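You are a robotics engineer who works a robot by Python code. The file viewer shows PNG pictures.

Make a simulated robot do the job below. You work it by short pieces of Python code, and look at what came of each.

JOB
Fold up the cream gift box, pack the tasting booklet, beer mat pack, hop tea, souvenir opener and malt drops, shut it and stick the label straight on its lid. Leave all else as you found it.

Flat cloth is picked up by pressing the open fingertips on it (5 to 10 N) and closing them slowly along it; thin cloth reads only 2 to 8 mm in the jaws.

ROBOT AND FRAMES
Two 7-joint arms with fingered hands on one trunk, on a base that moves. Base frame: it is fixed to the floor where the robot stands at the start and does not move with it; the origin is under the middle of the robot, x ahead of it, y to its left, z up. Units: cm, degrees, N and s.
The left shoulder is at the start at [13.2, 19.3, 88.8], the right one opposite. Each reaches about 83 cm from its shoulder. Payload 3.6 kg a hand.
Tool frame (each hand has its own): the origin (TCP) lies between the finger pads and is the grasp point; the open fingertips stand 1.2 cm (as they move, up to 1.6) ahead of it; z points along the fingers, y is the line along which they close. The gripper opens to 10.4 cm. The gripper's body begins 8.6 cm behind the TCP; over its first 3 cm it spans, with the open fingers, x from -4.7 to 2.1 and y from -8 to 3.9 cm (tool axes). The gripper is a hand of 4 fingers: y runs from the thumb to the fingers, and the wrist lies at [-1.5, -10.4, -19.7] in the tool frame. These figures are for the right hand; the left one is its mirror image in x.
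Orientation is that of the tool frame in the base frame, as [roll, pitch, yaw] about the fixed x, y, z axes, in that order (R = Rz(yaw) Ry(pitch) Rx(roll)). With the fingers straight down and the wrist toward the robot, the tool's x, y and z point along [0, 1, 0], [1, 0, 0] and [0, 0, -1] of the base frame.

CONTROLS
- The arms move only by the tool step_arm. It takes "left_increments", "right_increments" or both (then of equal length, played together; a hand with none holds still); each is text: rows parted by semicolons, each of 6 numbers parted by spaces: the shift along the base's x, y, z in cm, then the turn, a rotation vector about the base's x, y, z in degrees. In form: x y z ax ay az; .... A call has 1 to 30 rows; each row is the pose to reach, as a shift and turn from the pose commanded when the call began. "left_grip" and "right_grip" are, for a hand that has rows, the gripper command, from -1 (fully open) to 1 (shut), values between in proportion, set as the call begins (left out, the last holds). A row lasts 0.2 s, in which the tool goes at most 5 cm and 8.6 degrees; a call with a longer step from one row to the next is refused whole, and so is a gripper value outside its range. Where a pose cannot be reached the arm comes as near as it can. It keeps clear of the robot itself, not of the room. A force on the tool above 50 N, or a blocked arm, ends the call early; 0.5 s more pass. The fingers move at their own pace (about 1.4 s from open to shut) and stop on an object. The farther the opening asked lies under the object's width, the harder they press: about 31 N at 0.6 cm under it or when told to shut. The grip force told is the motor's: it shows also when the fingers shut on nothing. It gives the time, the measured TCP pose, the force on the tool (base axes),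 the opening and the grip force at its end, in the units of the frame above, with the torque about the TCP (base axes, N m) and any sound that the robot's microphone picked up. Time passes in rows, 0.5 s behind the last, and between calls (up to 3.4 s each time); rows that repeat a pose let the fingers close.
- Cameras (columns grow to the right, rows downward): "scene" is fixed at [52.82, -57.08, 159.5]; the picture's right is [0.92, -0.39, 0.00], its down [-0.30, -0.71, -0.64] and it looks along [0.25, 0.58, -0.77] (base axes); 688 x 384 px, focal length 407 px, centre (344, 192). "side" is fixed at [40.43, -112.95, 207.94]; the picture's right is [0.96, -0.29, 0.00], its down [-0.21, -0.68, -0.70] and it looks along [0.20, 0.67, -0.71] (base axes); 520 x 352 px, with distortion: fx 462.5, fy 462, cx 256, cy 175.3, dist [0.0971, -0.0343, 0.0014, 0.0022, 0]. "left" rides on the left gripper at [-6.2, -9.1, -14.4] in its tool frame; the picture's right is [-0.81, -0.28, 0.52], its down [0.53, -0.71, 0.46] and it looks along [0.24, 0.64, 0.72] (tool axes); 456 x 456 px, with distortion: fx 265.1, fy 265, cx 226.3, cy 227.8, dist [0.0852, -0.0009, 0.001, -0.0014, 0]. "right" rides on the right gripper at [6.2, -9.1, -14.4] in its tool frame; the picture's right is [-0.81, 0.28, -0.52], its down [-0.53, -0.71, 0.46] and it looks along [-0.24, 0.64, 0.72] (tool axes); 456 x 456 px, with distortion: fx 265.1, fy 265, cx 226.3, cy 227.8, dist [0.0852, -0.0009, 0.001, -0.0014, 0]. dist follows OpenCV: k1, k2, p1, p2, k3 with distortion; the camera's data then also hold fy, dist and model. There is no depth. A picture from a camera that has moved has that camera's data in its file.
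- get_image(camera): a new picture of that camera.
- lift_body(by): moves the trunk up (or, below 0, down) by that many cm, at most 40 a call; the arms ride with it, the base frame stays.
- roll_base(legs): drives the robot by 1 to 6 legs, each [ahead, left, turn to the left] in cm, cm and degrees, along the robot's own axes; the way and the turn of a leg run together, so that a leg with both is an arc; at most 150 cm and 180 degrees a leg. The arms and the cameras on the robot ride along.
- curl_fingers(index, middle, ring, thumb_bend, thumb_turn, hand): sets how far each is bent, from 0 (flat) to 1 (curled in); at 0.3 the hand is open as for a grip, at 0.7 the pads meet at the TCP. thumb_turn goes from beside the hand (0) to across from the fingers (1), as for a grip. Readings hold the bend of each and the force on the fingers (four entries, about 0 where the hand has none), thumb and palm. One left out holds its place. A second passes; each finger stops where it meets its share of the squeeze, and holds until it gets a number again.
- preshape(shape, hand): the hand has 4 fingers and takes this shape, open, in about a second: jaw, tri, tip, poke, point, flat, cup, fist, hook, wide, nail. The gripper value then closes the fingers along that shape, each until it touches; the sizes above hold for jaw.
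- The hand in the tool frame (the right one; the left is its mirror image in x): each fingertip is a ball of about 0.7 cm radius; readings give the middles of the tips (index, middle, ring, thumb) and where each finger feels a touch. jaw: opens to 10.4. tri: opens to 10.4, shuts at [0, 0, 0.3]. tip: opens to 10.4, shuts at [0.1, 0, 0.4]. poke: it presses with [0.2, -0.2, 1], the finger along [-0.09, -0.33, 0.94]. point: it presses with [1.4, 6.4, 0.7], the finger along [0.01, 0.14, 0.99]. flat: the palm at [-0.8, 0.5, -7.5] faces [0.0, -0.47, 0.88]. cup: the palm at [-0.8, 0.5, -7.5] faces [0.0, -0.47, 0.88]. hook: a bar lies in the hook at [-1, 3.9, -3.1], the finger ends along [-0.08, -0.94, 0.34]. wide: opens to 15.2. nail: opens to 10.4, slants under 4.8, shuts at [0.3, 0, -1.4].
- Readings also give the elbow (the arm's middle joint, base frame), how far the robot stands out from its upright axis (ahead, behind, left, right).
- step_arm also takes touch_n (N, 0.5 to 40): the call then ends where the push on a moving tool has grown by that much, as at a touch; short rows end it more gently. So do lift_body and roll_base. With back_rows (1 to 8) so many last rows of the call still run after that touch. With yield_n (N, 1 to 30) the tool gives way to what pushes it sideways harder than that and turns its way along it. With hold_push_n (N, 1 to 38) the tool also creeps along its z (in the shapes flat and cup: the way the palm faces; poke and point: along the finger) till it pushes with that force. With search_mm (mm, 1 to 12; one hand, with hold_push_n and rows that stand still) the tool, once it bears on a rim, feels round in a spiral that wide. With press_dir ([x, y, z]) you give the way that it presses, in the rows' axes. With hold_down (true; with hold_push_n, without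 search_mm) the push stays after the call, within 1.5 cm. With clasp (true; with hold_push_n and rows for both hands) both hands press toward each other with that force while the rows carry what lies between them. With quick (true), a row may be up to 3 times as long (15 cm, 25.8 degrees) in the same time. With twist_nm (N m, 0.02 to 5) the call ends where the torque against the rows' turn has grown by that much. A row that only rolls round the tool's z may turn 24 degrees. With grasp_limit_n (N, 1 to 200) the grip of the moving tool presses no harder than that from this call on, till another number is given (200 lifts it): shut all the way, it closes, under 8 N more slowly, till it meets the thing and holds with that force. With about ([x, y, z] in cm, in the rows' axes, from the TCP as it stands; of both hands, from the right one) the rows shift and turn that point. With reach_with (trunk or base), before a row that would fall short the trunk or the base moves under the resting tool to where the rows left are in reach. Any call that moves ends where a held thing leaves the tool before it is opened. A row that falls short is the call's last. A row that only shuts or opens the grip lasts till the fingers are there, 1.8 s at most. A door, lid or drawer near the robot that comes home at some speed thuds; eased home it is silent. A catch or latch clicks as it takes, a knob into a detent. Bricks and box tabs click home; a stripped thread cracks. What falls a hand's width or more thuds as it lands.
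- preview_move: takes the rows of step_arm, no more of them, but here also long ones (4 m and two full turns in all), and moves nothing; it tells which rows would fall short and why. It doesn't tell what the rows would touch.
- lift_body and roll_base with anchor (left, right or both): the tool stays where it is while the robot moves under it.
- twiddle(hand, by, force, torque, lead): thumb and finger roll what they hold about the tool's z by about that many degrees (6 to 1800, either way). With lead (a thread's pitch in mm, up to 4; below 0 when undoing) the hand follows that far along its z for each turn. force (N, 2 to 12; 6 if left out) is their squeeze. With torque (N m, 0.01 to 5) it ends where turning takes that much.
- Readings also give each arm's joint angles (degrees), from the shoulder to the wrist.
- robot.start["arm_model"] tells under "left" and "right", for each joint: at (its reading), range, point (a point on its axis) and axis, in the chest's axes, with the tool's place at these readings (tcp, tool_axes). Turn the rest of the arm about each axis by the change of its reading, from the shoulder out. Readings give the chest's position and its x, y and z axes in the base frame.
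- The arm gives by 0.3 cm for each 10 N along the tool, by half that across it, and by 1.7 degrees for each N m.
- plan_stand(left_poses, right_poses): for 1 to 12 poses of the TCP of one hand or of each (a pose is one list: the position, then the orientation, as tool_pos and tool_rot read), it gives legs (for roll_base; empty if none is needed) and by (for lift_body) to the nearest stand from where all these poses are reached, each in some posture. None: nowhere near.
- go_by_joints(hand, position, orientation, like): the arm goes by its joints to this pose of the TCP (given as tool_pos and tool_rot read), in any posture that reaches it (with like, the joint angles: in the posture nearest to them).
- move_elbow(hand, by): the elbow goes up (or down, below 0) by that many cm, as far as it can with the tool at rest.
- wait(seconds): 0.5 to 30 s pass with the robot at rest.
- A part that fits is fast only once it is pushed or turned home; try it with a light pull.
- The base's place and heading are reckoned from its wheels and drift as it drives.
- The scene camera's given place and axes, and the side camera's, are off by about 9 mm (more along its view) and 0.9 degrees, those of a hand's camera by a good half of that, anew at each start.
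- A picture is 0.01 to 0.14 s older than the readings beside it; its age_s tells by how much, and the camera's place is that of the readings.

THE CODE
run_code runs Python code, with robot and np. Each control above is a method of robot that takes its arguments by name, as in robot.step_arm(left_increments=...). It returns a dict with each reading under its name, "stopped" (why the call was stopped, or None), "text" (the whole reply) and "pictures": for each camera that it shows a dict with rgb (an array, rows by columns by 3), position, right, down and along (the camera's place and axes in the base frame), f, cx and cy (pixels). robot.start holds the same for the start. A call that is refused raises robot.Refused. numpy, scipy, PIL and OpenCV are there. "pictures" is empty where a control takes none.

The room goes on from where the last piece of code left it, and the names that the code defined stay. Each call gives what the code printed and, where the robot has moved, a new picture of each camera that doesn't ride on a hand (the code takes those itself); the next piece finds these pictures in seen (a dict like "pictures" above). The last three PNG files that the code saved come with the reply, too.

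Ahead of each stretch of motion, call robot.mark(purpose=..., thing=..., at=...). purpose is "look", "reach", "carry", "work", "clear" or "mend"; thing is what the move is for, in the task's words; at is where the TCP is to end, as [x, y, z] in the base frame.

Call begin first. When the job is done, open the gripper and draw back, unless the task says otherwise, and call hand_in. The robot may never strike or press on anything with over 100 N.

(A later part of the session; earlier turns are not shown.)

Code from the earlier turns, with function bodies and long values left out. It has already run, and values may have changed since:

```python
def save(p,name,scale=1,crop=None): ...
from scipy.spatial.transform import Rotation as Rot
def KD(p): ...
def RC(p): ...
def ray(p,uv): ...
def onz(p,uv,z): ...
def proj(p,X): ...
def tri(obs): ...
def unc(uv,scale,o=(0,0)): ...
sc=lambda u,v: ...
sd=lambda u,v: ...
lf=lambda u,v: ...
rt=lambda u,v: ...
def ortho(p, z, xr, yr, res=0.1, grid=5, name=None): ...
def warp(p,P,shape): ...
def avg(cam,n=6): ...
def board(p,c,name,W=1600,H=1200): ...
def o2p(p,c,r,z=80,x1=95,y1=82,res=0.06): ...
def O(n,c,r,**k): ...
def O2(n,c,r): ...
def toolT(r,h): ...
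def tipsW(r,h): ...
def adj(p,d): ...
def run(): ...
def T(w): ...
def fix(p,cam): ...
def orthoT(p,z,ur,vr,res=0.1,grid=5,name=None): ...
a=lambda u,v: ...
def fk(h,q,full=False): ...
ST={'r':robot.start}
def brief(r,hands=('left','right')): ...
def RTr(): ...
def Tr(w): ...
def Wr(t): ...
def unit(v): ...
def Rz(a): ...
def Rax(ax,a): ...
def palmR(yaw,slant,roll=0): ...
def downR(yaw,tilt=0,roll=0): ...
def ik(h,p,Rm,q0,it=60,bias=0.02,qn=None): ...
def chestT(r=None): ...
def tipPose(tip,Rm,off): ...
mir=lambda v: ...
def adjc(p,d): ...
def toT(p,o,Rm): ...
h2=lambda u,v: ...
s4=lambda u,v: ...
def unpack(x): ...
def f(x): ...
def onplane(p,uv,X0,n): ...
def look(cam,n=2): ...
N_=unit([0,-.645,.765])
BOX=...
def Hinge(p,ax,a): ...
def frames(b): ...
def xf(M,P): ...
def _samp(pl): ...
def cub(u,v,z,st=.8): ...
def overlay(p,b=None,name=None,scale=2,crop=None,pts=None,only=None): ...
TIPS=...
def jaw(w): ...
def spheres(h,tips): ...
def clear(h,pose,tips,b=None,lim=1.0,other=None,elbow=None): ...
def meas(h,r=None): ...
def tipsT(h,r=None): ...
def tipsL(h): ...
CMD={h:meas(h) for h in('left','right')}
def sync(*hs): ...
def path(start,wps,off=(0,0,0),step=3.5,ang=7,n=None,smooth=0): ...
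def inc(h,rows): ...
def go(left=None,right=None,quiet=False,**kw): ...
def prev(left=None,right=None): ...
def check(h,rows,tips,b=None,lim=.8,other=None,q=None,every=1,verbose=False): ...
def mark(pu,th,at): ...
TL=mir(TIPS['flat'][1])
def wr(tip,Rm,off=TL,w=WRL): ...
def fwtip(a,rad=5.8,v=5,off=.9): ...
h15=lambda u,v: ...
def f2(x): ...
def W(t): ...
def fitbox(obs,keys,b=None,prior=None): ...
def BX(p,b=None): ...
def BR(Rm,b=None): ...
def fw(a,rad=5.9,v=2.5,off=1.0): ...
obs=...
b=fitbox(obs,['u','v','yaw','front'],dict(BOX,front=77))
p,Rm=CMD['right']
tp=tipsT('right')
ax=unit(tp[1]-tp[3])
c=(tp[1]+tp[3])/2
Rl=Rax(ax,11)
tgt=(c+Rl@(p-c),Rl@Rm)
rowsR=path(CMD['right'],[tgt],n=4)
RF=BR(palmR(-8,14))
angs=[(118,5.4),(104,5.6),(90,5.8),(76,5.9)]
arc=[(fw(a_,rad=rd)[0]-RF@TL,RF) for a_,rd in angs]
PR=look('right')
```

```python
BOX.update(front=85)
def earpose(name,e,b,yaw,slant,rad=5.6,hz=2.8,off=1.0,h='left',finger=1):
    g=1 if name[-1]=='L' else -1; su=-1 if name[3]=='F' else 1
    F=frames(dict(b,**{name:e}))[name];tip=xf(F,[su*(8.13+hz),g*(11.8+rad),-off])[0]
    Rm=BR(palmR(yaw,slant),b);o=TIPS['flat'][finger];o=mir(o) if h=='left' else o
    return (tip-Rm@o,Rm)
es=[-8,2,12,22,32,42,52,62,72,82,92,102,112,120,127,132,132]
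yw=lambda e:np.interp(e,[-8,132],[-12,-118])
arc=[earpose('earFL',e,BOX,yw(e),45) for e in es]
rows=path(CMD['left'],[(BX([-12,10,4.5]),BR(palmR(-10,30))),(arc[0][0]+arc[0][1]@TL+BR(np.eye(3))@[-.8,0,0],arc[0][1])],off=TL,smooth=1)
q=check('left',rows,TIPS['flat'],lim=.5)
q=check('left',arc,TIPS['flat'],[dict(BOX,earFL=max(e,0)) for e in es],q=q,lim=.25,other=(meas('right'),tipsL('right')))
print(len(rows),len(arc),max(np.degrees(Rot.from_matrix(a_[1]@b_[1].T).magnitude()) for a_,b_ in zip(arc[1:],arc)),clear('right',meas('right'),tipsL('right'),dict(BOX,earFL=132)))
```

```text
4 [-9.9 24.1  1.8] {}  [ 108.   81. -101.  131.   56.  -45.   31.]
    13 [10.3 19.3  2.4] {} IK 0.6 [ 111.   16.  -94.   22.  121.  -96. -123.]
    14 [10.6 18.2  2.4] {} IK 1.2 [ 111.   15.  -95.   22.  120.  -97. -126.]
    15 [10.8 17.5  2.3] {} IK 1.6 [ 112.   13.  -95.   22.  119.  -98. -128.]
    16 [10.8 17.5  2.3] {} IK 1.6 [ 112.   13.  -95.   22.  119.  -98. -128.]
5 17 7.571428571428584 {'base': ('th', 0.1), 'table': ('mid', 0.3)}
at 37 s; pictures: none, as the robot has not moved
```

```python
def pushpose(name,b,pt,Rm,h='left',off=1.0,tips=None,ref=1,side=-1):
    """hand pose whose reference tip lies over panel point pt, and whose nearest tip stands 'off' from the panel (side -1 = outer face)"""
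    tips=(TIPS['flat'] if tips is None else tips).copy()
    if h=='left':tips[:,0]*=-1
    o=np.array([np.interp(ref,[0,1,2],tips[:3,i]) for i in range(3)])
    F=frames(b)[name];n=F[:3,2]*side;p=xf(F,[*pt,0])[0]-Rm@o
    d=((p+tips[:3]@Rm.T)-F[:3,3])@n
    return (p+n*(off-d.min()),Rm)
yw=lambda e:np.interp(e,[-8,132],[-12,-98]);sl=lambda e:np.interp(e,[-8,132],[45,54])
def eFL(e): return pushpose('earFL',dict(BOX,earFL=e),(-8.13-2.9,11.8+5.6),BR(palmR(yw(e),sl(e))),ref=np.interp(e,[85,125],[1,0]))
arc=[eFL(e) for e in es]
q=check('left',rows,TIPS['flat'],lim=.5)
q=check('left',arc,TIPS['flat'],[dict(BOX,earFL=max(e,0)) for e in es],q=q,lim=.15,other=(meas('right'),tipsL('right')))
mark('work','cream gift box: fold in the left front ear',arc[-1][0])
r=go(rows+arc+[arc[-1]]*2);print(tipsT('left'))
PR=look('right');overlay(PR,dict(BOX,earFL=131),'a.png',1.5,only=['front','earFL','base']);
```

```text
4 [-9.9 24.1  1.8] {}  [ 108.   81. -101.  131.   56.  -45.   31.]
    16 [ 9.3 17.7  3.5] {}  [114.  27. -95.  51. 114. -82. -96.]
   left err [ 0.03 -0.03  0.04] 0.3
t=41.9 stopped=None
 L T=[ 9.29 17.65  3.51] F=[ 0.8  -0.46  1.4 ] w=0.0 g=0.0 q=[112.  28. -92.  52. 111. -82. -95.] ff=[1.2, 0.0, 0.0, 0.0, 0.1, 0.0]
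 R T=[ 2.88 -1.7   1.15] F=[ 2.34 -0.22 23.1 ] w=9.44 g=0.1 q=[ 99.  36. -84.  89.  91. -45. -12.] ff=[0.0, 15.2, 0.0, 0.1, 8.8, 0.1]
 left_mean force: [0.62, 0.86, 0.36]
 left_touch: [[-1.65, 10.58, -2.41], None, None, None]
 right_mean force: [1.26, 1.8, 23.39]
 right_touch: [None, [-1.48, 6.13, 1.23], None, [-0.5, -6.32, 0.79]]
 left joints allow a turn about the tool's z of: [30.0, -260.0]
[[ 3.73  9.21  3.5 ]
 [ 5.47  7.42  2.76]
 [ 7.85  7.19  3.47]
 [ 2.74 13.53  6.72]]
at 42 s; pictures: scene, side, a.png
```

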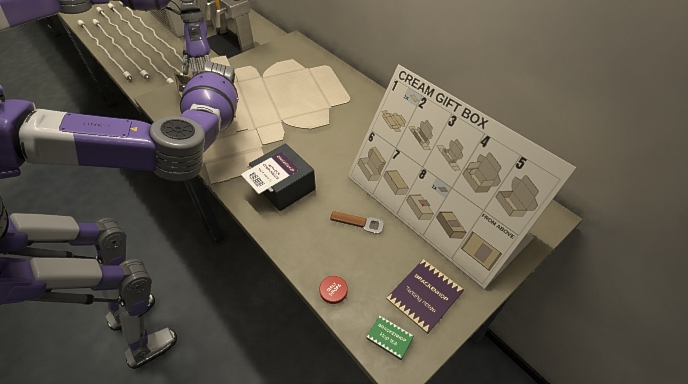

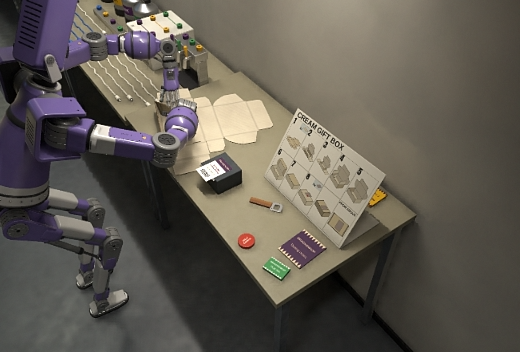

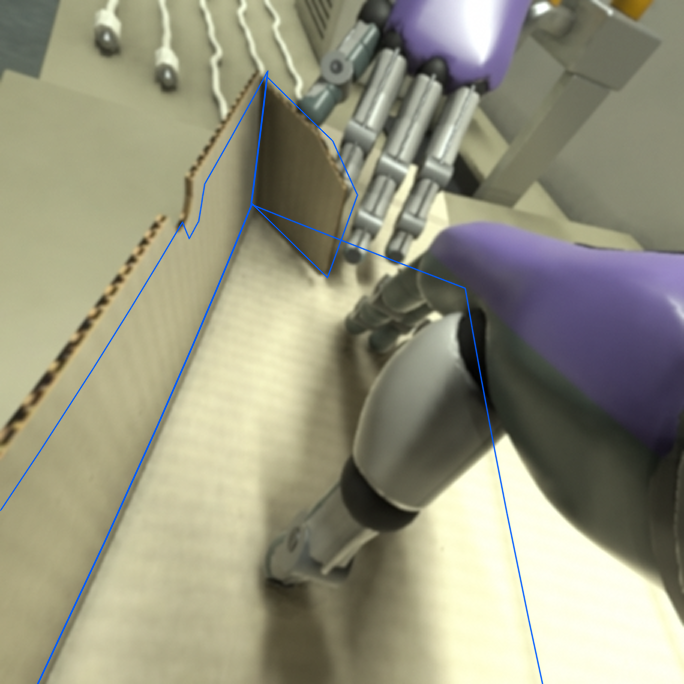

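```python
BOX.update(earFL=88)
def rigid(M,pose): return (xf(M,pose[0])[0],M[:3,:3]@pose[1])
back=[pushpose('earFL',dict(BOX,earFL=e),(-8.13-2.9,11.8+5.6),BR(palmR(-98,54)),ref=0) for e in(120,106,92,78)]
stage=(np.array([7,30,17]),palmR(-75,30,-150))
def roll_path(start,wps,off,rolls):pass
rowsL=back+path(back[-1],[([4,20,12],palmR(-105,45,-20)),([5,26,16],palmR(-85,35,-80)),(stage[0],stage[1])],off=TL,ang=8,smooth=1)
print(len(rowsL),stage[1]@N_,palmR(-75,30,-80)@N_)
qL=check('left',rowsL,TIPS['flat'],lim=.2)
Rp=BR(Rax([0,-1,0],5)@Rax([1,0,0],18)@downR(0));Pp=BX([-8.13-.15-.4,7,4.7]);print(Rp[:,2])
sync('right')
rowsR=[CMD['right']]*3+path(CMD['right'],[(CMD['right'][0]+[0,0,4],None),(BX([-3,2,11]),downR(25)),(Pp-Rp[:,2]*6,Rp),(Pp,Rp)],smooth=1,ang=8)
print(len(rowsR));qR=check('right',rowsR[6:],jaw(5),lim=.5)
B2=dict(BOX,u=-3,v=.5,yaw=15,z=5.6,roll=11,pitch=4)
def carry(pose,b0,b1,name='front'): return rigid(frames(b1)[name]@np.linalg.inv(frames(b0)[name]),pose)
def blend(b0,b1,t): return {k:b0[k]*(1-t)+b1[k]*t for k in b0}
tilt=[carry((Pp,Rp),BOX,blend(BOX,B2,t)) for t in np.linspace(0,1,8)[1:]]
check('right',tilt,jaw(0),dict(BOX,z=-30),q=qR,lim=.5,verbose=True)
B3=dict(BOX,u=-3,v=.5,yaw=15)
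def backpose(a,s_,v,sl,lid=0):
    b=dict(B3,back=a,lid=lid);Rm=BR(Rax([0,-1,0],a)@palmR(-90,sl,180),B3)
    return pushpose('back',b,(8.13+s_,v),Rm)
ins=[(BX([18,v,z],B3)-BR(palmR(-88,sl,180),B3)@TL,BR(palmR(-88,sl,180),B3)) for v,z,sl in[(22,5,32),(18,2.5,28),(13,1.3,23),(9,1.1,20)]]
q=check('left',ins,TIPS['flat'],B2,q=qL,verbose=True)
aa=[(20,10,8),(40,9,-3),(60,8,-10),(80,7,-12),(100,6.3,-12),(120,6,-12),(132,6,-12)]
check('left',[backpose(a_,s_,8,sl) for a_,s_,sl in aa],TIPS['flat'],[dict(B3,back=a_[0]) for a_ in aa],q=q,verbose=True,lim=.5);
```

```text
27 [-0.37 -0.55  0.75] [-0.97 -0.17 -0.15]
    0 [10.1 18.5  3.5] {'earFL': ('idx', -0.7)}  
    1 [11.1 20.1  3.5] {'earFL': ('idx', -0.5)}  
    2 [11.6 21.9  3.5] {'earFL': ('mid', -0.1)}  
    26 [ 3.5 31.3 26.8] {}  [118.  66. -94.  59. 164. -87.  58.]
[ 0.18  0.27 -0.95]
17
    10 [-1.4  9.4  4.7] {}  [ 99.  12. -92. 110.  23. -95. 119.]
    0 [-3.3  8.8  5.8] {}  [ 99.  16. -91. 117.  24. -93. 117.]
    1 [-5.   8.1  6.8] {}  [100.  20. -91. 123.  24. -90. 116.]
    2 [-6.7  7.4  7.9] {}  [100.  25. -90. 128.  26. -87. 114.]
    3 [-8.3  6.6  9. ] {}  [101.  29. -90. 132.  28. -83. 111.]
    4 [-9.8  5.8 10. ] {}  [102.  33. -89. 136.  30. -78. 108.]
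    5 [-11.2   5.   11.1] {}  [103.  38. -88. 139.  34. -73. 104.]
    6 [-12.5   4.1  12.1] {}  [104.  42. -87. 141.  38. -67. 100.]
    0 [ 9.3 28.2 15.3] {}  [100.  61. -86.  59. 164. -70.  78.]
    1 [10.2 25.  12.7] {}  [ 91.  56. -78.  58. 164. -68.  75.]
    2 [11.2 21.  11.3] {}  [ 86.  50. -72.  56. 164. -66.  73.]
    3 [12.1 17.6 10.9] {'flapL': ('thP', 0.2), 'table': ('mid', 0.7)}  [ 84.  45. -69.  55. 164. -64.  72.]
    0 [ 9.  17.8 10.8] {'back': ('ring', -0.2), 'lid': ('ring', -0.1), 'flapL': ('idxP', -0.9), 'earBL': ('ringP', -0.3)}  [ 77.  37. -56.  43. 163. -79.  47.]
    1 [ 4.5 18.2 11.4] {'back': ('ring', 0.3), 'lid': ('idx', 0.4), 'flapL': ('th', -0.8), 'earBL': ('palm', 0.3)}  [ 77.  32. -53.  33. 162. -95.  25.]
    2 [ 0.5 18.  10.7] {'back': ('ring', 0.3), 'lid': ('idx', 0.4), 'flapL': ('th', 0.2)}  [  79.   30.  -53.   28.  157. -105.    6.]
    3 [-3.  17.3  8.9] {'back': ('ring', 0.3), 'lid': ('idx', 0.4), 'flapL': ('th', 0.4)}  [ 75.  37. -53.  44. 152. -99. -10.]
    4 [-5.6 16.6  6.4] {'back': ('ring', 0.3), 'lid': ('idx', 0.4), 'flapL': ('th', 0.4)}  [ 71.  43. -51.  59. 146. -90. -25.]
    5 [-7.2 16.2  3.5] {'back': ('ring', 0.3), 'lid': ('idx', 0.4), 'flapL': ('th', 0.4)}  [ 66.  49. -49.  72. 140. -80. -40.]
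    6 [-7.7 16.1  1.8] {'back': ('ring', 0.3), 'lid': ('idx', 0.4), 'flapL': ('th', 0.4)}  [ 63.  51. -47.  78. 136. -73. -48.]
at 42 s; pictures: none, as the robot has not moved
```

```python
def sync(*hs):
    for h in hs or('left','right'):
        p,Rm=meas(h);r=ST['r'];F=np.array(r.get(h+'_mean force',r[h+'_force']))@RTr()
        if np.linalg.norm(F)>3:
            Ft=F@Rm;p=p-Rm@(Ft*np.array([.015,.015,.03]))
        CMD[h]=(p,Rm)
def dual(a,ta,b,tb,lim=1):
    n=max(len(a),len(b));a=a+[a[-1]]*(n-len(a));b=b+[b[-1]]*(n-len(b));far=dict(BOX,z=-500)
    for i in range(n):
        c=clear('left',a[i],ta,far,lim,(b[i],tb)).get('other')
        if c:print('   hands',i,c)
sync('right');p=meas('right')[0]
rowsR=path(CMD['right'],[(p+[0,-.5,4],None),(BX([-2,-1,11]),downR(30)),(Pp-Rp[:,2]*6,Rp),(Pp,Rp)],smooth=1,ang=7,n=20)
check('right',rowsR,jaw(7),lim=.4);dual(rowsL,TIPS['flat'],rowsR,jaw(6))
a={h+'_increments':inc(h,rw+[rw[-1]]*(27-len(rw))) for h,rw in(('left',rowsL),('right',rowsR))}
t=robot.preview_move(**a)['text'];print(t)
if 'every row is in reach' in t:
    mark('reach','cream gift box: front wall',Pp)
    r=go(rowsL,rowsR,right_grip=0.0)
    overlay(look('right'),BOX,'a.png',1.5);overlay(look('left'),BOX,'b.png',1.5);
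```

```text
19 [-1.4  9.4  4.7] {}  [ 98.  12. -91. 110.  23. -95. 118.]
every row is in reach
left fingertips at the last pose, as now bent (base frame): [[49.5, 76.0, 98.7], [48.1, 74.7, 96.9], [45.7, 74.8, 96.7], [49.7, 79.4, 102.7]]
right fingertips at the last pose, as now bent (base frame): [[51.6, 52.7, 84.4], [51.8, 51.2, 83.7], [51.8, 49.4, 83.6], [40.1, 52.2, 83.8]]
   left err [-0.06 -0.08 -0.13] 0.3
   right err [-0.53 -0.16 -0.86] 2.1
t=50.4 stopped=None
 L T=[ 3.47 31.18 26.71] F=[-0.57 -0.13  0.3 ] w=0.0 g=0.0 q=[104.  66. -71.  60. 154. -89.  64.] ff=[0.1, 0.1, 0.1, 0.0, 0.1, 0.0]
 R T=[-1.97  9.26  3.84] F=[ 0.51 -0.06 -0.1 ] w=5.21 g=0.1 q=[ 98.  13. -92. 111.  23. -94. 119.] ff=[0.0, 0.0, 0.1, 0.0, 0.0, 0.1]
 left joints allow a turn about the tool's z of: [140.0, -30.0]
 right joints allow a turn about the tool's z of: [70.0, -250.0]
at 50 s; pictures: scene, side, a.png, b.png
```

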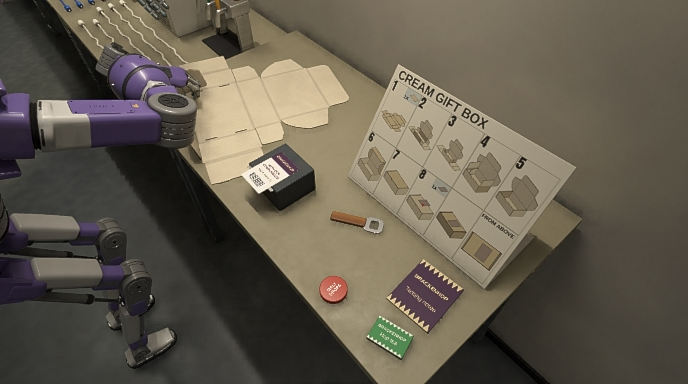

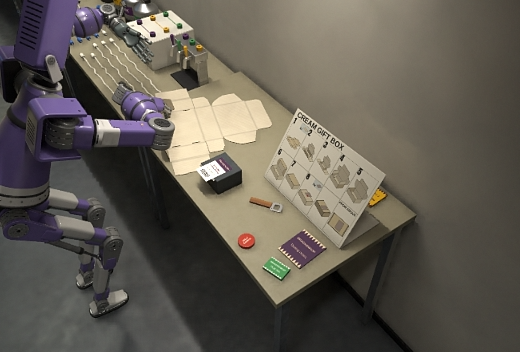

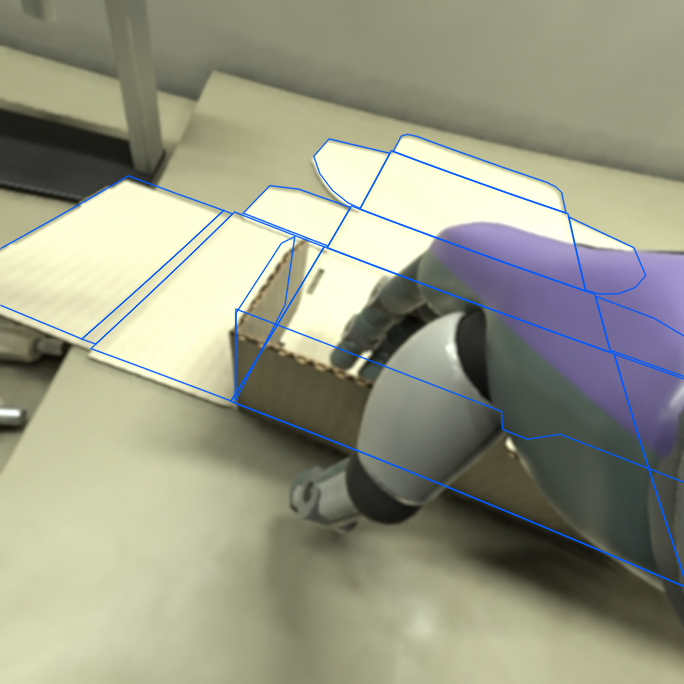

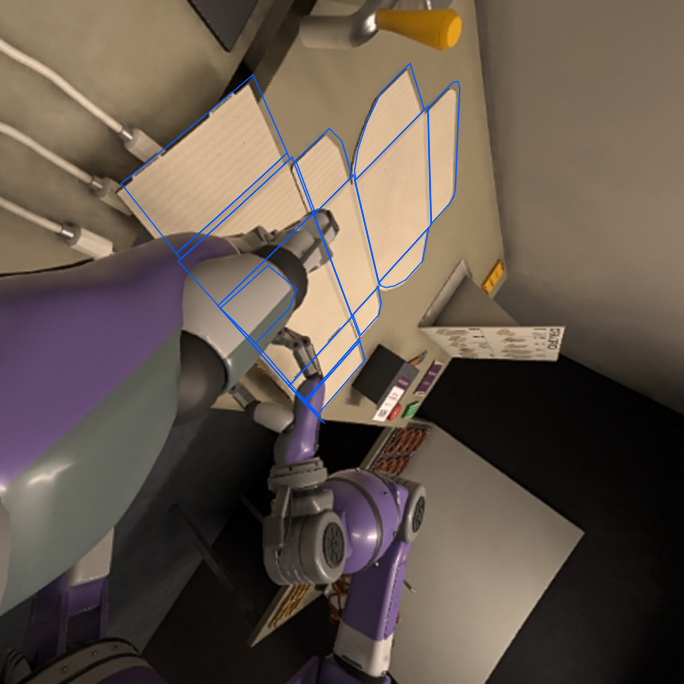

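```python
sync();PR=look('right');PS=look('scene')
save(PR,'a.png',5,(120,120,300,290));save(PS,'b.png',8,(150,50,270,150))
```

```text
at 50 s; pictures: a.png, b.png
```

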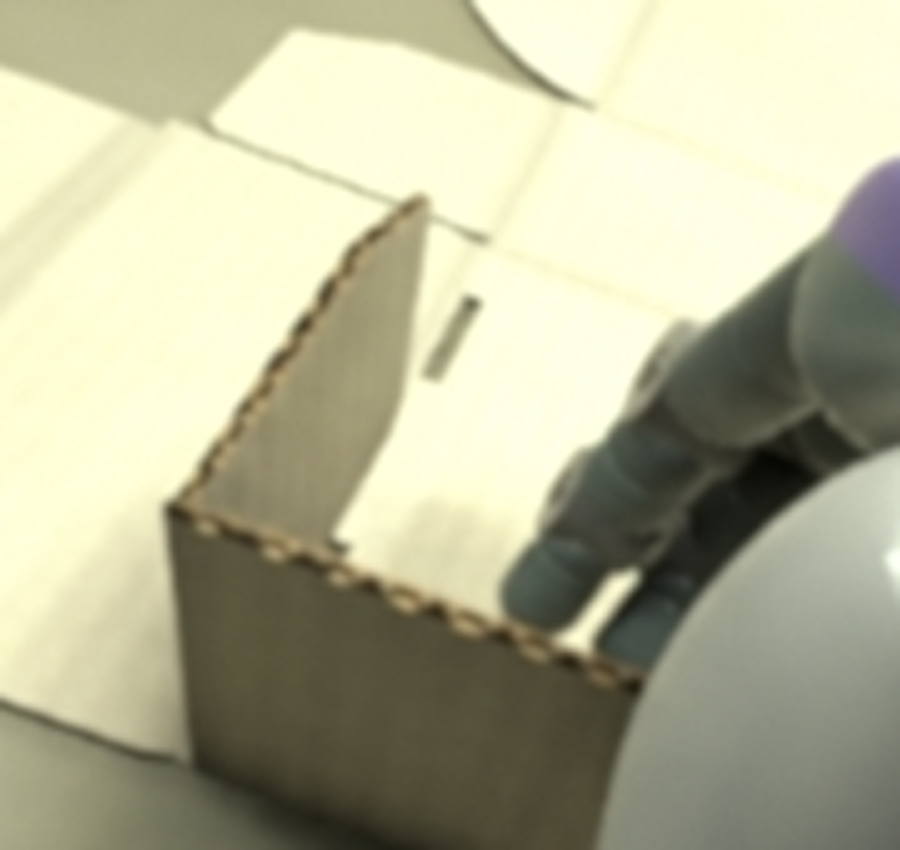

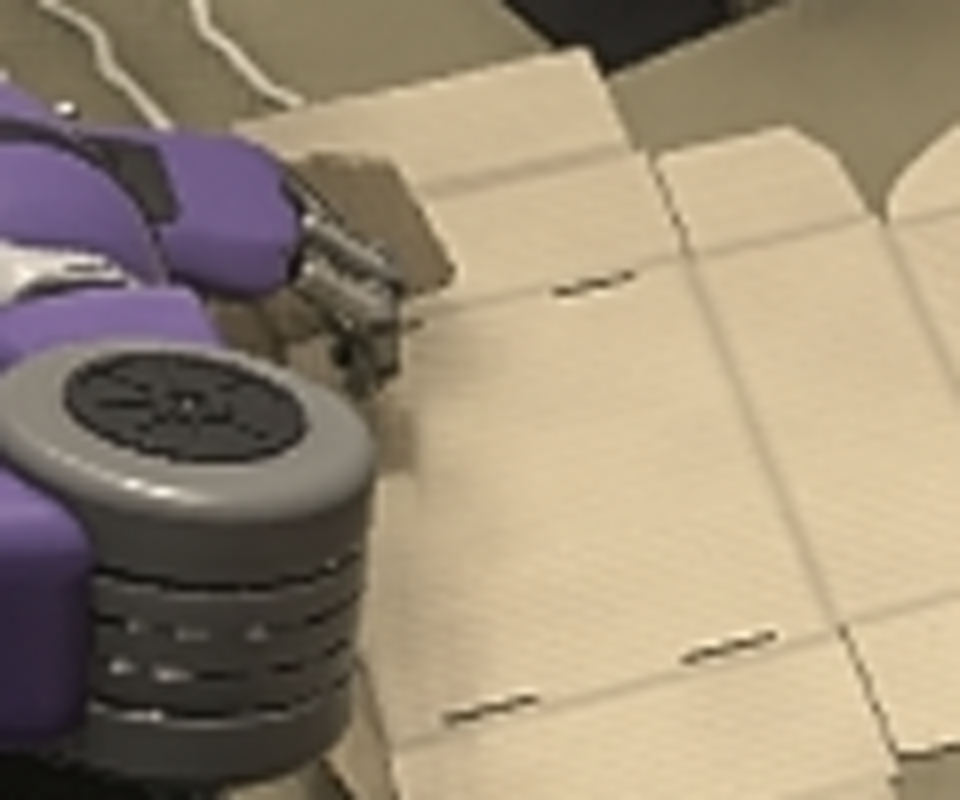

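```python
a=lambda u,v:unc((u,v),5,(120,120));c=lambda u,v:unc((u,v),8,(150,50))
obs=[(PR,'base',(8.2,11.95),a(487,240)),(PR,'base',(5.8,11.45),a(473,298)),(PR,'base',(2.65,11.45),a(432,379)),(PR,'front',(-15.7,11.8),a(178,506)),(PR,'front',((-15.75,11),(-15.75,1)),a(620,676)),(PR,'earFL',(-13.9,19.2),a(423,198)),(PR,'earFL',(-8.4,19.2),a(398,415)),(PR,'s2L',(7.3,28.2),h15(127,179)),(PR,'flapL',(28,17.9),h15(329,140)),
(PS,'earFL',(-8.4,19.2),c(457,282)),(PS,'earFL',(-13.9,19.2),c(397,167)),(PS,'base',(8.2,-12),c(841,624)),(PS,'base',(-4.23,-11.4),c(490,710)),(PS,'base',(4.23,11.4),c(594,284))]
b=fitbox(obs,['u','v','yaw','front','earFL']);print(meas('right')[0],tipsT('right'))
```

```text
{'u': 4.2, 'v': -0.2, 'yaw': -18.2, 'front': 79.8, 'earFL': 92.9} res [ 0.7 -1.5  1.4 -0.8  0.9 -0.9 -1.3  0.3 -0.1 -0.   2.1 -1.4  1.8 -0.1  0.1 -0.3  0.1  0.6 -0.   0.1 -0.1  1.6  0.6  1.2  0.1  1.2  0.2]
[-1.97  9.26  3.84] [[ 1.41  8.86  3.88]
 [ 0.93  7.36  3.33]
 [ 0.45  5.77  3.2 ]
 [-5.1  10.39  3.34]]
at 50 s; pictures: none, as the robot has not moved
```

```python
BOX.update(b)
Rp=BR(Rax([0,-1,0],8)@Rax([1,0,0],18)@downR(0));Pp=xf(frames(BOX)['front'],[-8.13-4.3,7,-.15])[0];print(Pp)
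mark('reach','cream gift box: front wall',Pp)
r=go(right=path(CMD['right'],[(Pp,Rp)],n=2)+[(Pp,Rp)]*3,right_grip=1,grasp_limit_n=22)
print(r.get('right_touch'),tipsT('right'))
```

```text
[-2.2   9.31  4.2 ]
   right err [ 0.07 -0.04 -0.07] 0.1
t=51.9 stopped=None
 L T=[ 3.48 31.19 26.71] F=[-0.38 -0.2  -0.1 ] w=0.0 g=0.0 q=[104.  66. -71.  60. 154. -89.  64.] ff=[0.0, 0.0, 0.0, 0.0, 0.0, 0.1]
 R T=[-2.13  9.26  4.14] F=[-0.5  -0.26  0.1 ] w=1.55 g=0.2 q=[ 98.  12. -94. 112.  19. -97. 120.] ff=[0.0, 0.0, 0.0, 0.1, 0.1, 0.0]
 left_mean force: [0.23, -0.1, 0.06]
 right_mean force: [0.08, -0.09, 0.07]
 right joints allow a turn about the tool's z of: [70.0, -250.0]
None [[-0.96  9.63  4.05]
 [-1.03  7.92  3.62]
 [-1.57  6.42  3.47]
 [-3.86  9.9   3.61]]
at 52 s; pictures: scene, side
```

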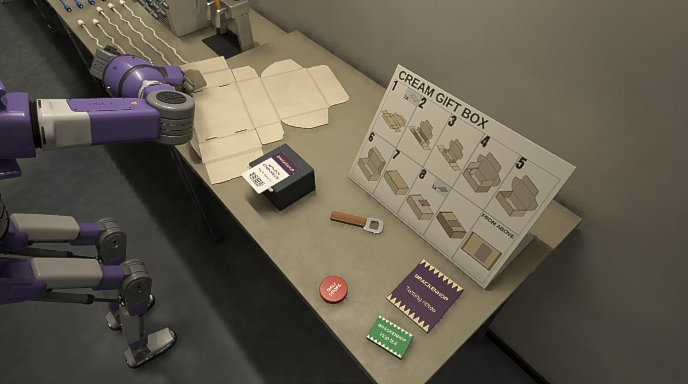

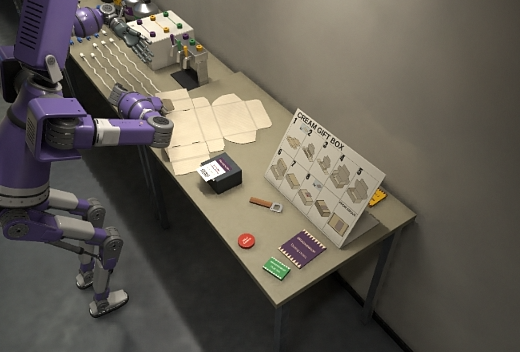

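```python
B2=dict(BOX,u=-2.5,v=.8,yaw=14,z=5.8,roll=11,pitch=3)
G0=CMD['right'];Bg=dict(BOX)
def mid(t):
    bb=blend(Bg,B2,t);bb['v']+=0.8*np.sin(np.pi*t);bb['z']+=.4*np.sin(np.pi*t);return bb
ts=(1-np.cos(np.linspace(0,np.pi,13)[1:]))/2
tilt=[carry(G0,Bg,mid(t)) for t in ts]
mark('work','cream gift box: tilt the blank to get under the lid',tilt[-1][0])
r=go(right=[G0]+tilt)
PL=look('left');PS=look('scene');PR=look('right')
overlay(PL,B2,'a.png',2,(0,0,456,340));overlay(PS,B2,'b.png',4,(100,10,340,200));
```

```text
right err [ 0.2  -0.27  0.12] 0.5
t=55.0 stopped=None
 L T=[ 3.48 31.2  26.7 ] F=[-0.03 -0.41 -0.4 ] w=0.0 g=0.0 q=[104.  66. -71.  60. 154. -89.  63.]
 R T=[-12.25   4.31  11.85] F=[-0.24 -1.08  0.2 ] w=0.01 g=22.1 q=[103.  41. -89. 143.  30. -69. 104.] ff=[16.2, 4.8, 2.4, 0.0, 23.4, 0.1]
 right_touch: [[1.05, -0.06, 0.3], [-0.88, -0.27, 0.25], [-2.73, -0.35, 0.02], [0.21, -0.35, 0.26]]
 right joints allow a turn about the tool's z of: [80.0, -350.0]
at 55 s; pictures: scene, side, a.png, b.png
```

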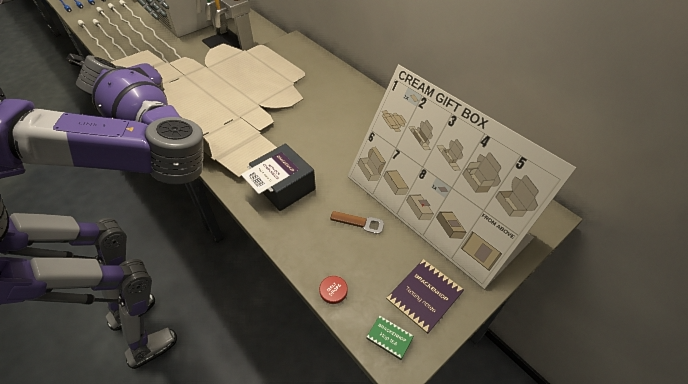

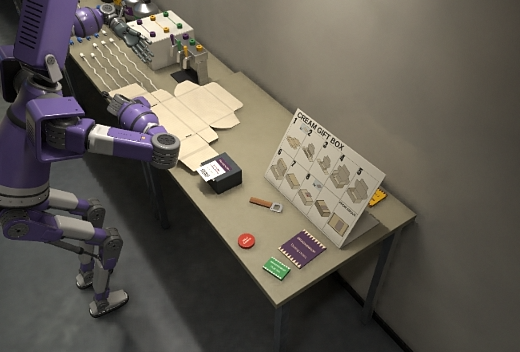

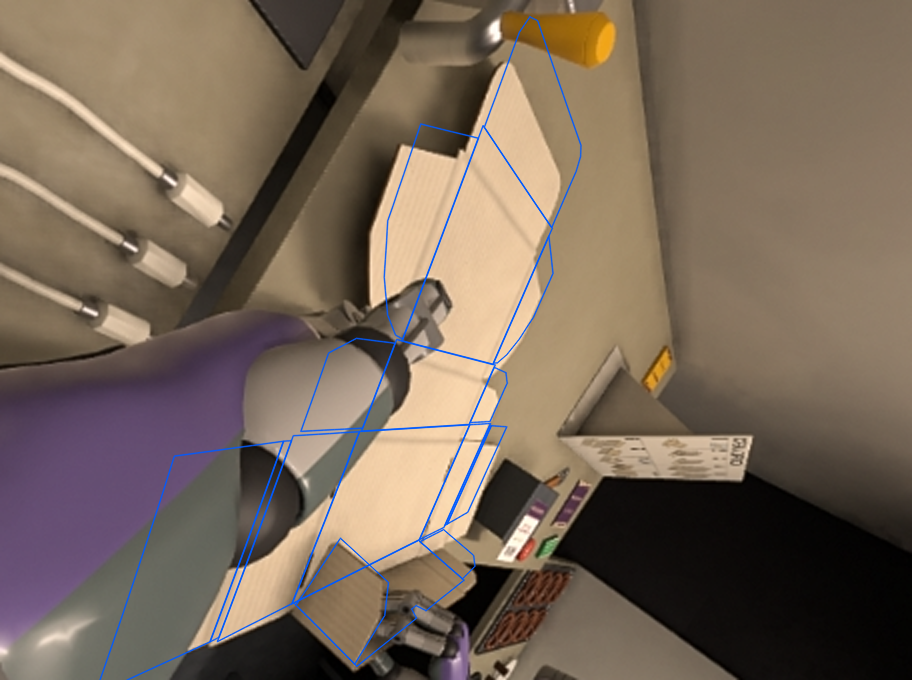

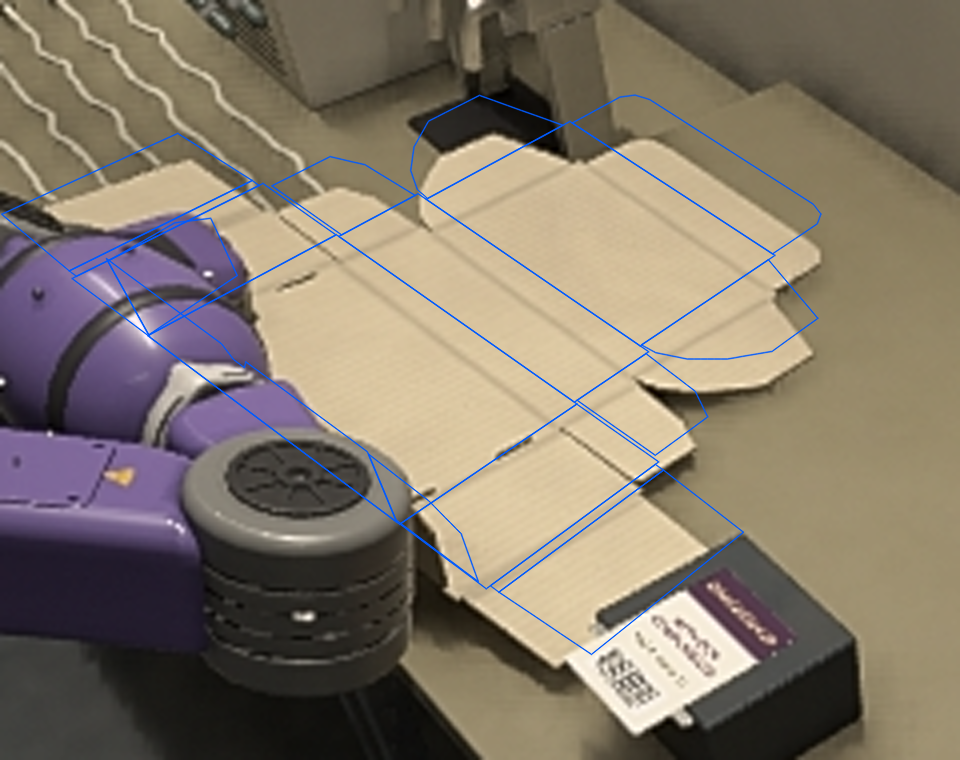

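```python
c=lambda u,v:unc((u,v),4,(100,10))
obs=[(PL,'flapL',(28,17.9),h2(401,145)),(PL,'flapL',(22.6,17.9),h2(369,234)),(PL,'lid',(31.2,10.9),h2(464,153)),(PL,'tuck',(38,10.1),h2(506,62)),(PL,'base',(-8.1,12),h2(293,606)),(PL,'outL',(-8.1,19.8),h2(213,645)),(PL,'base',(8.1,-12),h2(464,441)),
(PS,'flapL',(28,17.9),c(494,134)),(PS,'lid',(31.2,10.9),c(582,162)),(PS,'lid',(31.2,-10.9),c(774,290)),(PS,'flapR',(28,-17.9),c(812,353)),(PS,'base',(8.2,-12),c(562,430)),(PS,'base',(8.2,12),c(335,259)),(PS,'s2L',(7.3,28.2),c(191,159)),(PS,'s2R',(-7.3,-28.2),c(558,668)),(PS,'lid',(15.9,11),c(431,228)),(PS,'lid',(15.9,-11),c(636,379)),(PS,'outR',(8.1,-19.8),c(644,489))]
Bt=fitbox(obs,['u','v','z','yaw','roll','pitch','back','lid','tuck','outL','outR','flapL','flapR'],B2)
F=frames(Bt)
for k,p in[('flapL',(28,17.9)),('flapL',(22.6,17.9)),('flapL',(17.3,14.2)),('lid',(17,9)),('earBL',(13.9,19.2)),('s2L',(7.3,28.2)),('s2R',(7.3,-28.2)),('flapR',(25,-17.9))]:print(k,p,xf(F[k],[*p,0]))
```

```text
{'u': -4.0, 'v': -0.3, 'z': 5.7, 'yaw': 11.6, 'roll': 8.7, 'pitch': 7.2, 'back': -0.4, 'lid': 2.6, 'tuck': 0.2, 'outL': -0.2, 'outR': 0.7, 'flapL': -2.1, 'flapR': 2.8} res [-0.4  1.1  0.8 -0.7  0.4 -0.1  0.2 -1.7 -1.6  3.2  0.4 -0.1 -0.1  0.1 -0.4  0.9 -0.3 -0.1  0.5  1.   0.8  0.   0.5 -0.3  0.7  0.2 -0.7  0.3 -0.1  0.2 -0.1
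  0.8 -0.4 -0.2 -0.4 -0.3]
flapL (28, 17.9) [[19.99 22.71  5.05]]
flapL (22.6, 17.9) [[14.71 21.66  5.52]]
flapL (17.3, 14.2) [[10.22 17.01  5.56]]
lid (17, 9) [[10.87 11.89  4.92]]
earBL (13.9, 19.2) [[ 6.02 21.19  6.81]]
s2L (7.3, 28.2) [[-2.02 28.63  8.97]]
s2R (7.3, -28.2) [[  8.17 -26.23   0.72]]
flapR (25, -17.9) [[ 23.57 -12.74   0.51]]
at 55 s; pictures: none, as the robot has not moved
```

```python
B3=dict(BOX,u=-3.2,v=-.1,yaw=12,z=0,roll=0,pitch=0)
sup=lambda sl,yaw=-89:BR(palmR(yaw,sl,180),B3)
wps=[([9,27.5,8],palmR(-76,30,-172)),([9.7,22.5,3.0],sup(24)),([10.5,17.3,1.4],sup(18)),([11.4,12.3,1.05],sup(15))]
rows=path(CMD['left'],wps,off=TL,step=2.5,smooth=1)
qL=check('left',rows,TIPS['flat'],Bt,lim=.4,other=(meas('right'),tipsL('right')))
t=robot.preview_move(left_increments=inc('left',rows))['text'];print(t[:300])
if 'every row is in reach' in t:
    mark('reach','cream gift box: under the lid',rows[-1][0])
    r=go(rows);print(r.get('left_touch'),tipsT('left'))
    overlay(look('left'),Bt,'a.png',1.5);
```

```text
10 [11.1 18.9 10.8] {'flapL': ('th', 0.2)}  
    11 [11.5 16.9 10.5] {'flapL': ('th', -0.3)}  [ 82.  40. -65.  46. 164. -73.  69.]
every row is in reach
left fingertips at the last pose, as now bent (base frame): [[59.0, 61.2, 81.6], [57.5, 59.3, 81.0], [55.2, 58.9, 81.5], [59.3, 66.2, 83.5]]
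   left err [ 0.07 -0.14  0.09] 0.3
t=57.8 stopped=None
 L T=[11.56 16.75 10.59] F=[ 0.51 -0.37  0.  ] w=0.0 g=0.1 q=[ 75.  35. -42.  47. 144. -77.  78.] ff=[0.1, 0.0, 0.1, 0.0, 0.0, 0.1]
 R T=[-12.27   4.32  11.83] F=[-0.54  0.28 -0.8 ] w=0.01 g=22.9 q=[104.  41. -90. 143.  31. -69. 105.] ff=[12.5, 5.5, 1.6, 0.0, 19.7, 0.0]
 right_touch: [[0.63, -0.04, 0.3], [-1.04, -0.13, 0.4], [-2.68, -0.39, 0.0], [-0.01, -0.42, 0.24]]
 left joints allow a turn about the tool's z of: [120.0, -10.0]
None [[13.51 13.62  1.36]
 [11.53 12.21  0.79]
 [ 9.05 12.49  1.26]
 [15.31 18.29  3.27]]
at 58 s; pictures: scene, side, a.png
```

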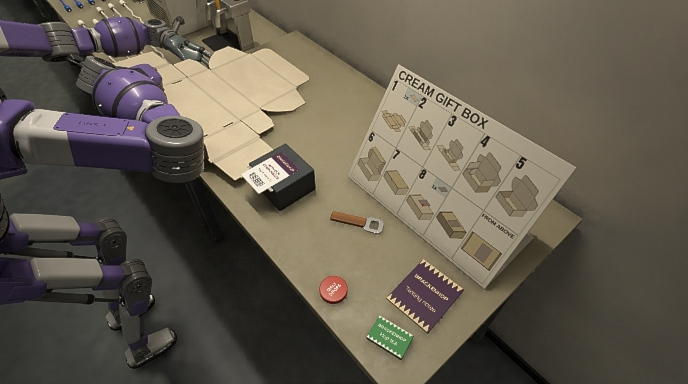

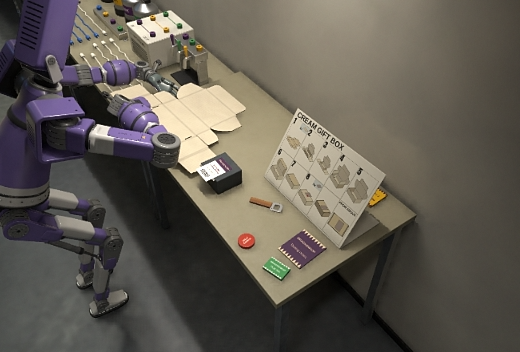

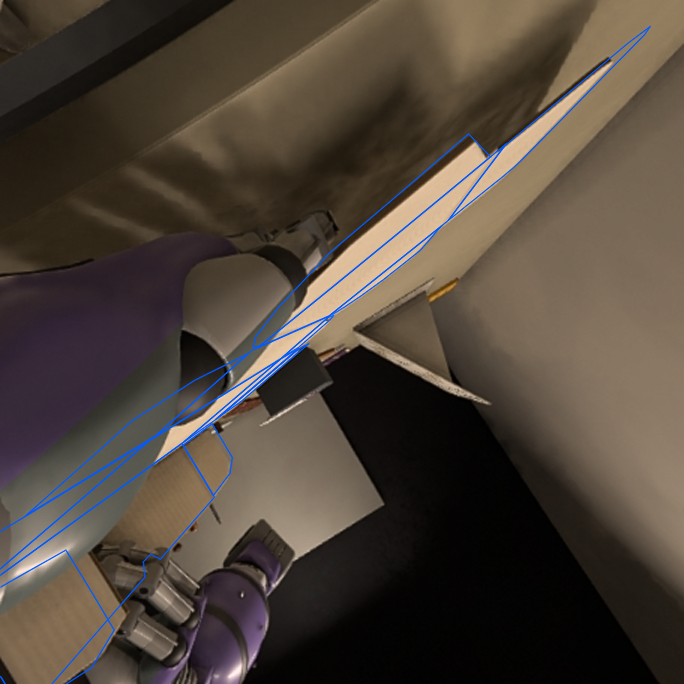

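```python
B2f=dict(B2,z=.25,roll=0,pitch=0,u=-2.8,yaw=14.5)
ts=(1-np.cos(np.linspace(0,np.pi,8)[1:]))/2
rows=[carry(G0,Bg,blend(B2,B2f,t)) for t in ts]
mark('work','cream gift box: set the floor down',rows[-1][0])
r=go(right=rows)
PL=look('left');PS=look('scene');PR=look('right')
overlay(PR,dict(B3,back=15),'a.png',1.5);overlay(PS,dict(B3,back=15),'b.png',4,(100,10,340,200));
```

```text
right err [ 0.03 -0.2   0.03] 0.1
t=59.6 stopped=None
 L T=[11.55 16.77 10.57] F=[ 0.82  0.26 -0.3 ] w=0.0 g=0.1 q=[ 75.  35. -42.  46. 144. -77.  77.] ff=[0.1, 0.0, 0.4, 0.1, 0.3, 0.0]
 R T=[-13.28   5.12   4.49] F=[-0.49  0.78 -0.2 ] w=0.01 g=21.7 q=[ 97.  33. -99. 139.  14. -78. 102.] ff=[12.5, 5.5, 1.5, 0.0, 19.5, 0.0]
 left_touch: [None, None, [3.42, 2.66, -7.29], None]
 right_touch: [[0.62, 0.01, 0.25], [-1.1, -0.17, 0.42], [-2.68, -0.49, 0.05], [0.0, -0.38, 0.22]]
 right joints allow a turn about the tool's z of: [80.0, -350.0]
at 60 s; pictures: scene, side, a.png, b.png
```

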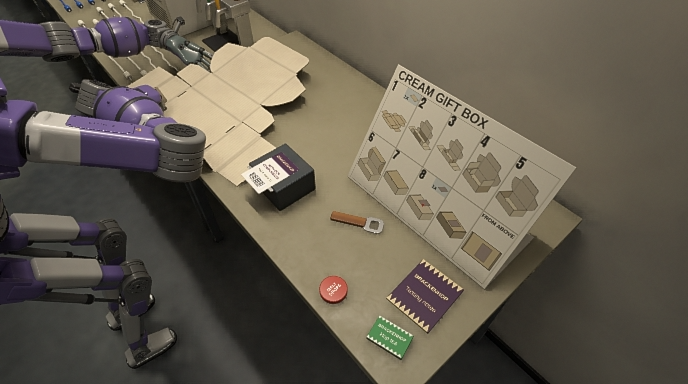

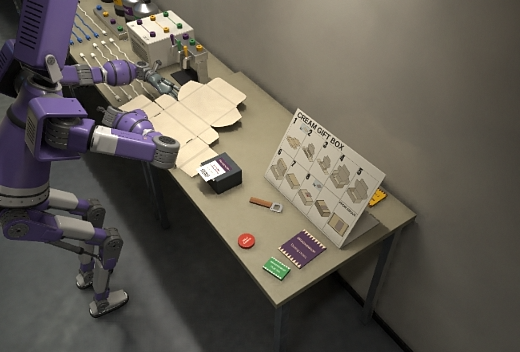

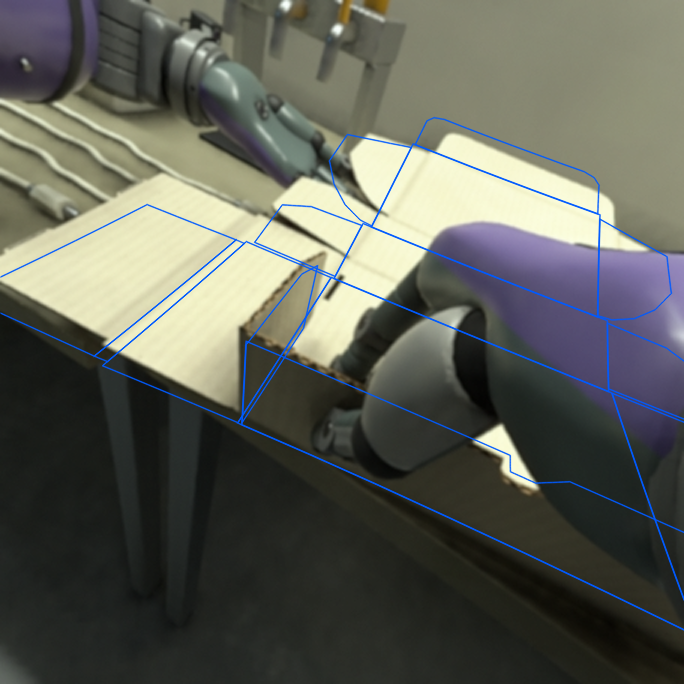

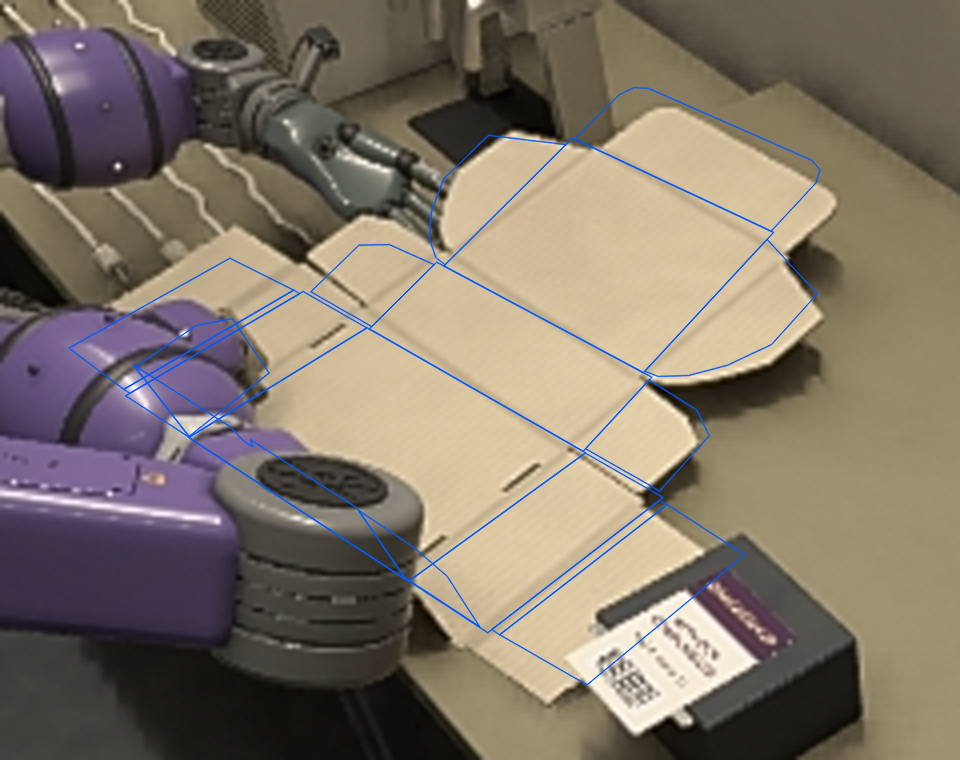

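```python
obs=[(PR,'front',(-15.7,11.8),h15(241,328)),(PR,'s2L',(7.3,28.2),h15(161,173)),(PR,'flapL',(28,17.9),h15(367,134)),(PR,'outL',(-8.1,19.8),h15(104,343)),(PR,'earBL',(13.9,19.2),h15(301,177)),
(PS,'flapL',(28,17.9),c(509,131)),(PS,'lid',(31.2,10.9),c(602,151)),(PS,'lid',(31.2,-10.9),c(786,255)),(PS,'flapR',(28,-17.9),c(823,317)),(PS,'base',(8.2,-12),c(569,449)),(PS,'base',(8.2,12),c(366,305)),(PS,'s2L',(7.3,28.2),c(234,226)),(PS,'s2R',(-7.3,-28.2),c(549,705)),(PS,'lid',(15.9,-11),c(644,384)),(PS,'base',(4.23,-11.4),c(521,477))]
Bt=fitbox(obs,['u','v','z','yaw','roll','pitch','back','lid','front','earBL','flapL'],B3)
B3=dict(BOX,u=Bt['u'],v=Bt['v'],yaw=Bt['yaw'],z=0,roll=0,pitch=0,front=82)
Rh=BR(Rax([0,-1,0],2)@Rax([1,0,0],7)@downR(0),B3);Ph=BX([-8.0,6.3,1.6],B3)
print(clear('right',(Ph-[0,0,.6],Rh),TIPS['open'],dict(B3,back=132),lim=2),CMD['right'][0],Ph)
rows=[CMD['right']]*2+path(CMD['right'],[(Ph+[0,0,1.2],Rh),(Ph,Rh)],n=7)
check('right',rows[5:],TIPS['open'],Bt,lim=.5);
```

```text
{'u': -3.8, 'v': -0.4, 'z': 1.2, 'yaw': 8.3, 'roll': 1.4, 'pitch': -5.5, 'back': -0.2, 'lid': 5.1, 'front': 83.6, 'earBL': 10.5, 'flapL': 3.6} res [-0.5 -0.4 -0.  -0.1  0.3 -0.1 -0.3  0.4  1.1  0.3  0.2  0.5 -1.5 -0.9  0.2  0.3  0.4  0.9  0.8 -0.3 -0.1  0.2 -0.   0.3  1.6  0.2 -0.2 -0.7  0.7 -0.2]
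{'base': ('mid', -0.0), 'front': ('thP', 1.2), 'table': ('mid', 0.3)} [-13.31   5.31   4.45] [-12.64   4.68   1.6 ]
    3 [-12.6   4.7   1.6] {'base': ('mid', -0.5)}  [  97.   23. -100.  131.   23.  -92.  103.]
at 60 s; pictures: none, as the robot has not moved
```

```python
mark('work','cream gift box: hold the floor down',Ph)
r=go(right=rows,right_grip=-1,quiet=True)
r=go(right=[CMD['right']]*6,hold_push_n=22,hold_down=True,press_dir=[0,0,-1]);print(tipsT('right'))
PS=look('scene');PR=look('right')
overlay(PR,dict(B3,back=20),'a.png',1.5);overlay(PS,dict(B3,back=20),'b.png',4,(100,10,340,200));
```

```text
right err [ 0.22 -0.17  0.19] 0.2
   right err [ 0.29 -0.16 -0.77] 2.3
t=68.5 stopped=None
 L T=[11.38 16.69 10.54] F=[ 0.85  0.04 -4.3 ] w=0.0 g=0.0 q=[ 75.  35. -42.  46. 143. -77.  77.] ff=[0.1, 0.0, 2.7, 0.0, 1.1, 0.0]
 R T=[-12.35   4.52   0.83] F=[-4.6  -1.58 19.9 ] w=9.51 g=0.2 q=[  96.   23. -101.  131.   18.  -92.  103.] ff=[0.0, 20.2, 0.1, 0.0, 0.1, 0.0]
 left_mean force: [-0.28, 0.05, -3.17]
 left_touch: [None, None, [3.33, 9.54, -2.19], [-3.83, 4.45, -4.63]]
 right_mean force: [-1.57, -0.57, 12.68]
 right_still pressing with: 22
 right_touch: [None, [-1.64, 6.23, 1.07], None, None]
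 right joints allow a turn about the tool's z of: [70.0, -90.0]
[[ -6.69   5.97   1.02]
 [ -6.2    4.29   0.64]
 [ -6.01   2.54   0.85]
 [-18.15   3.74   0.3 ]]
at 69 s; pictures: scene, side, a.png, b.png
```

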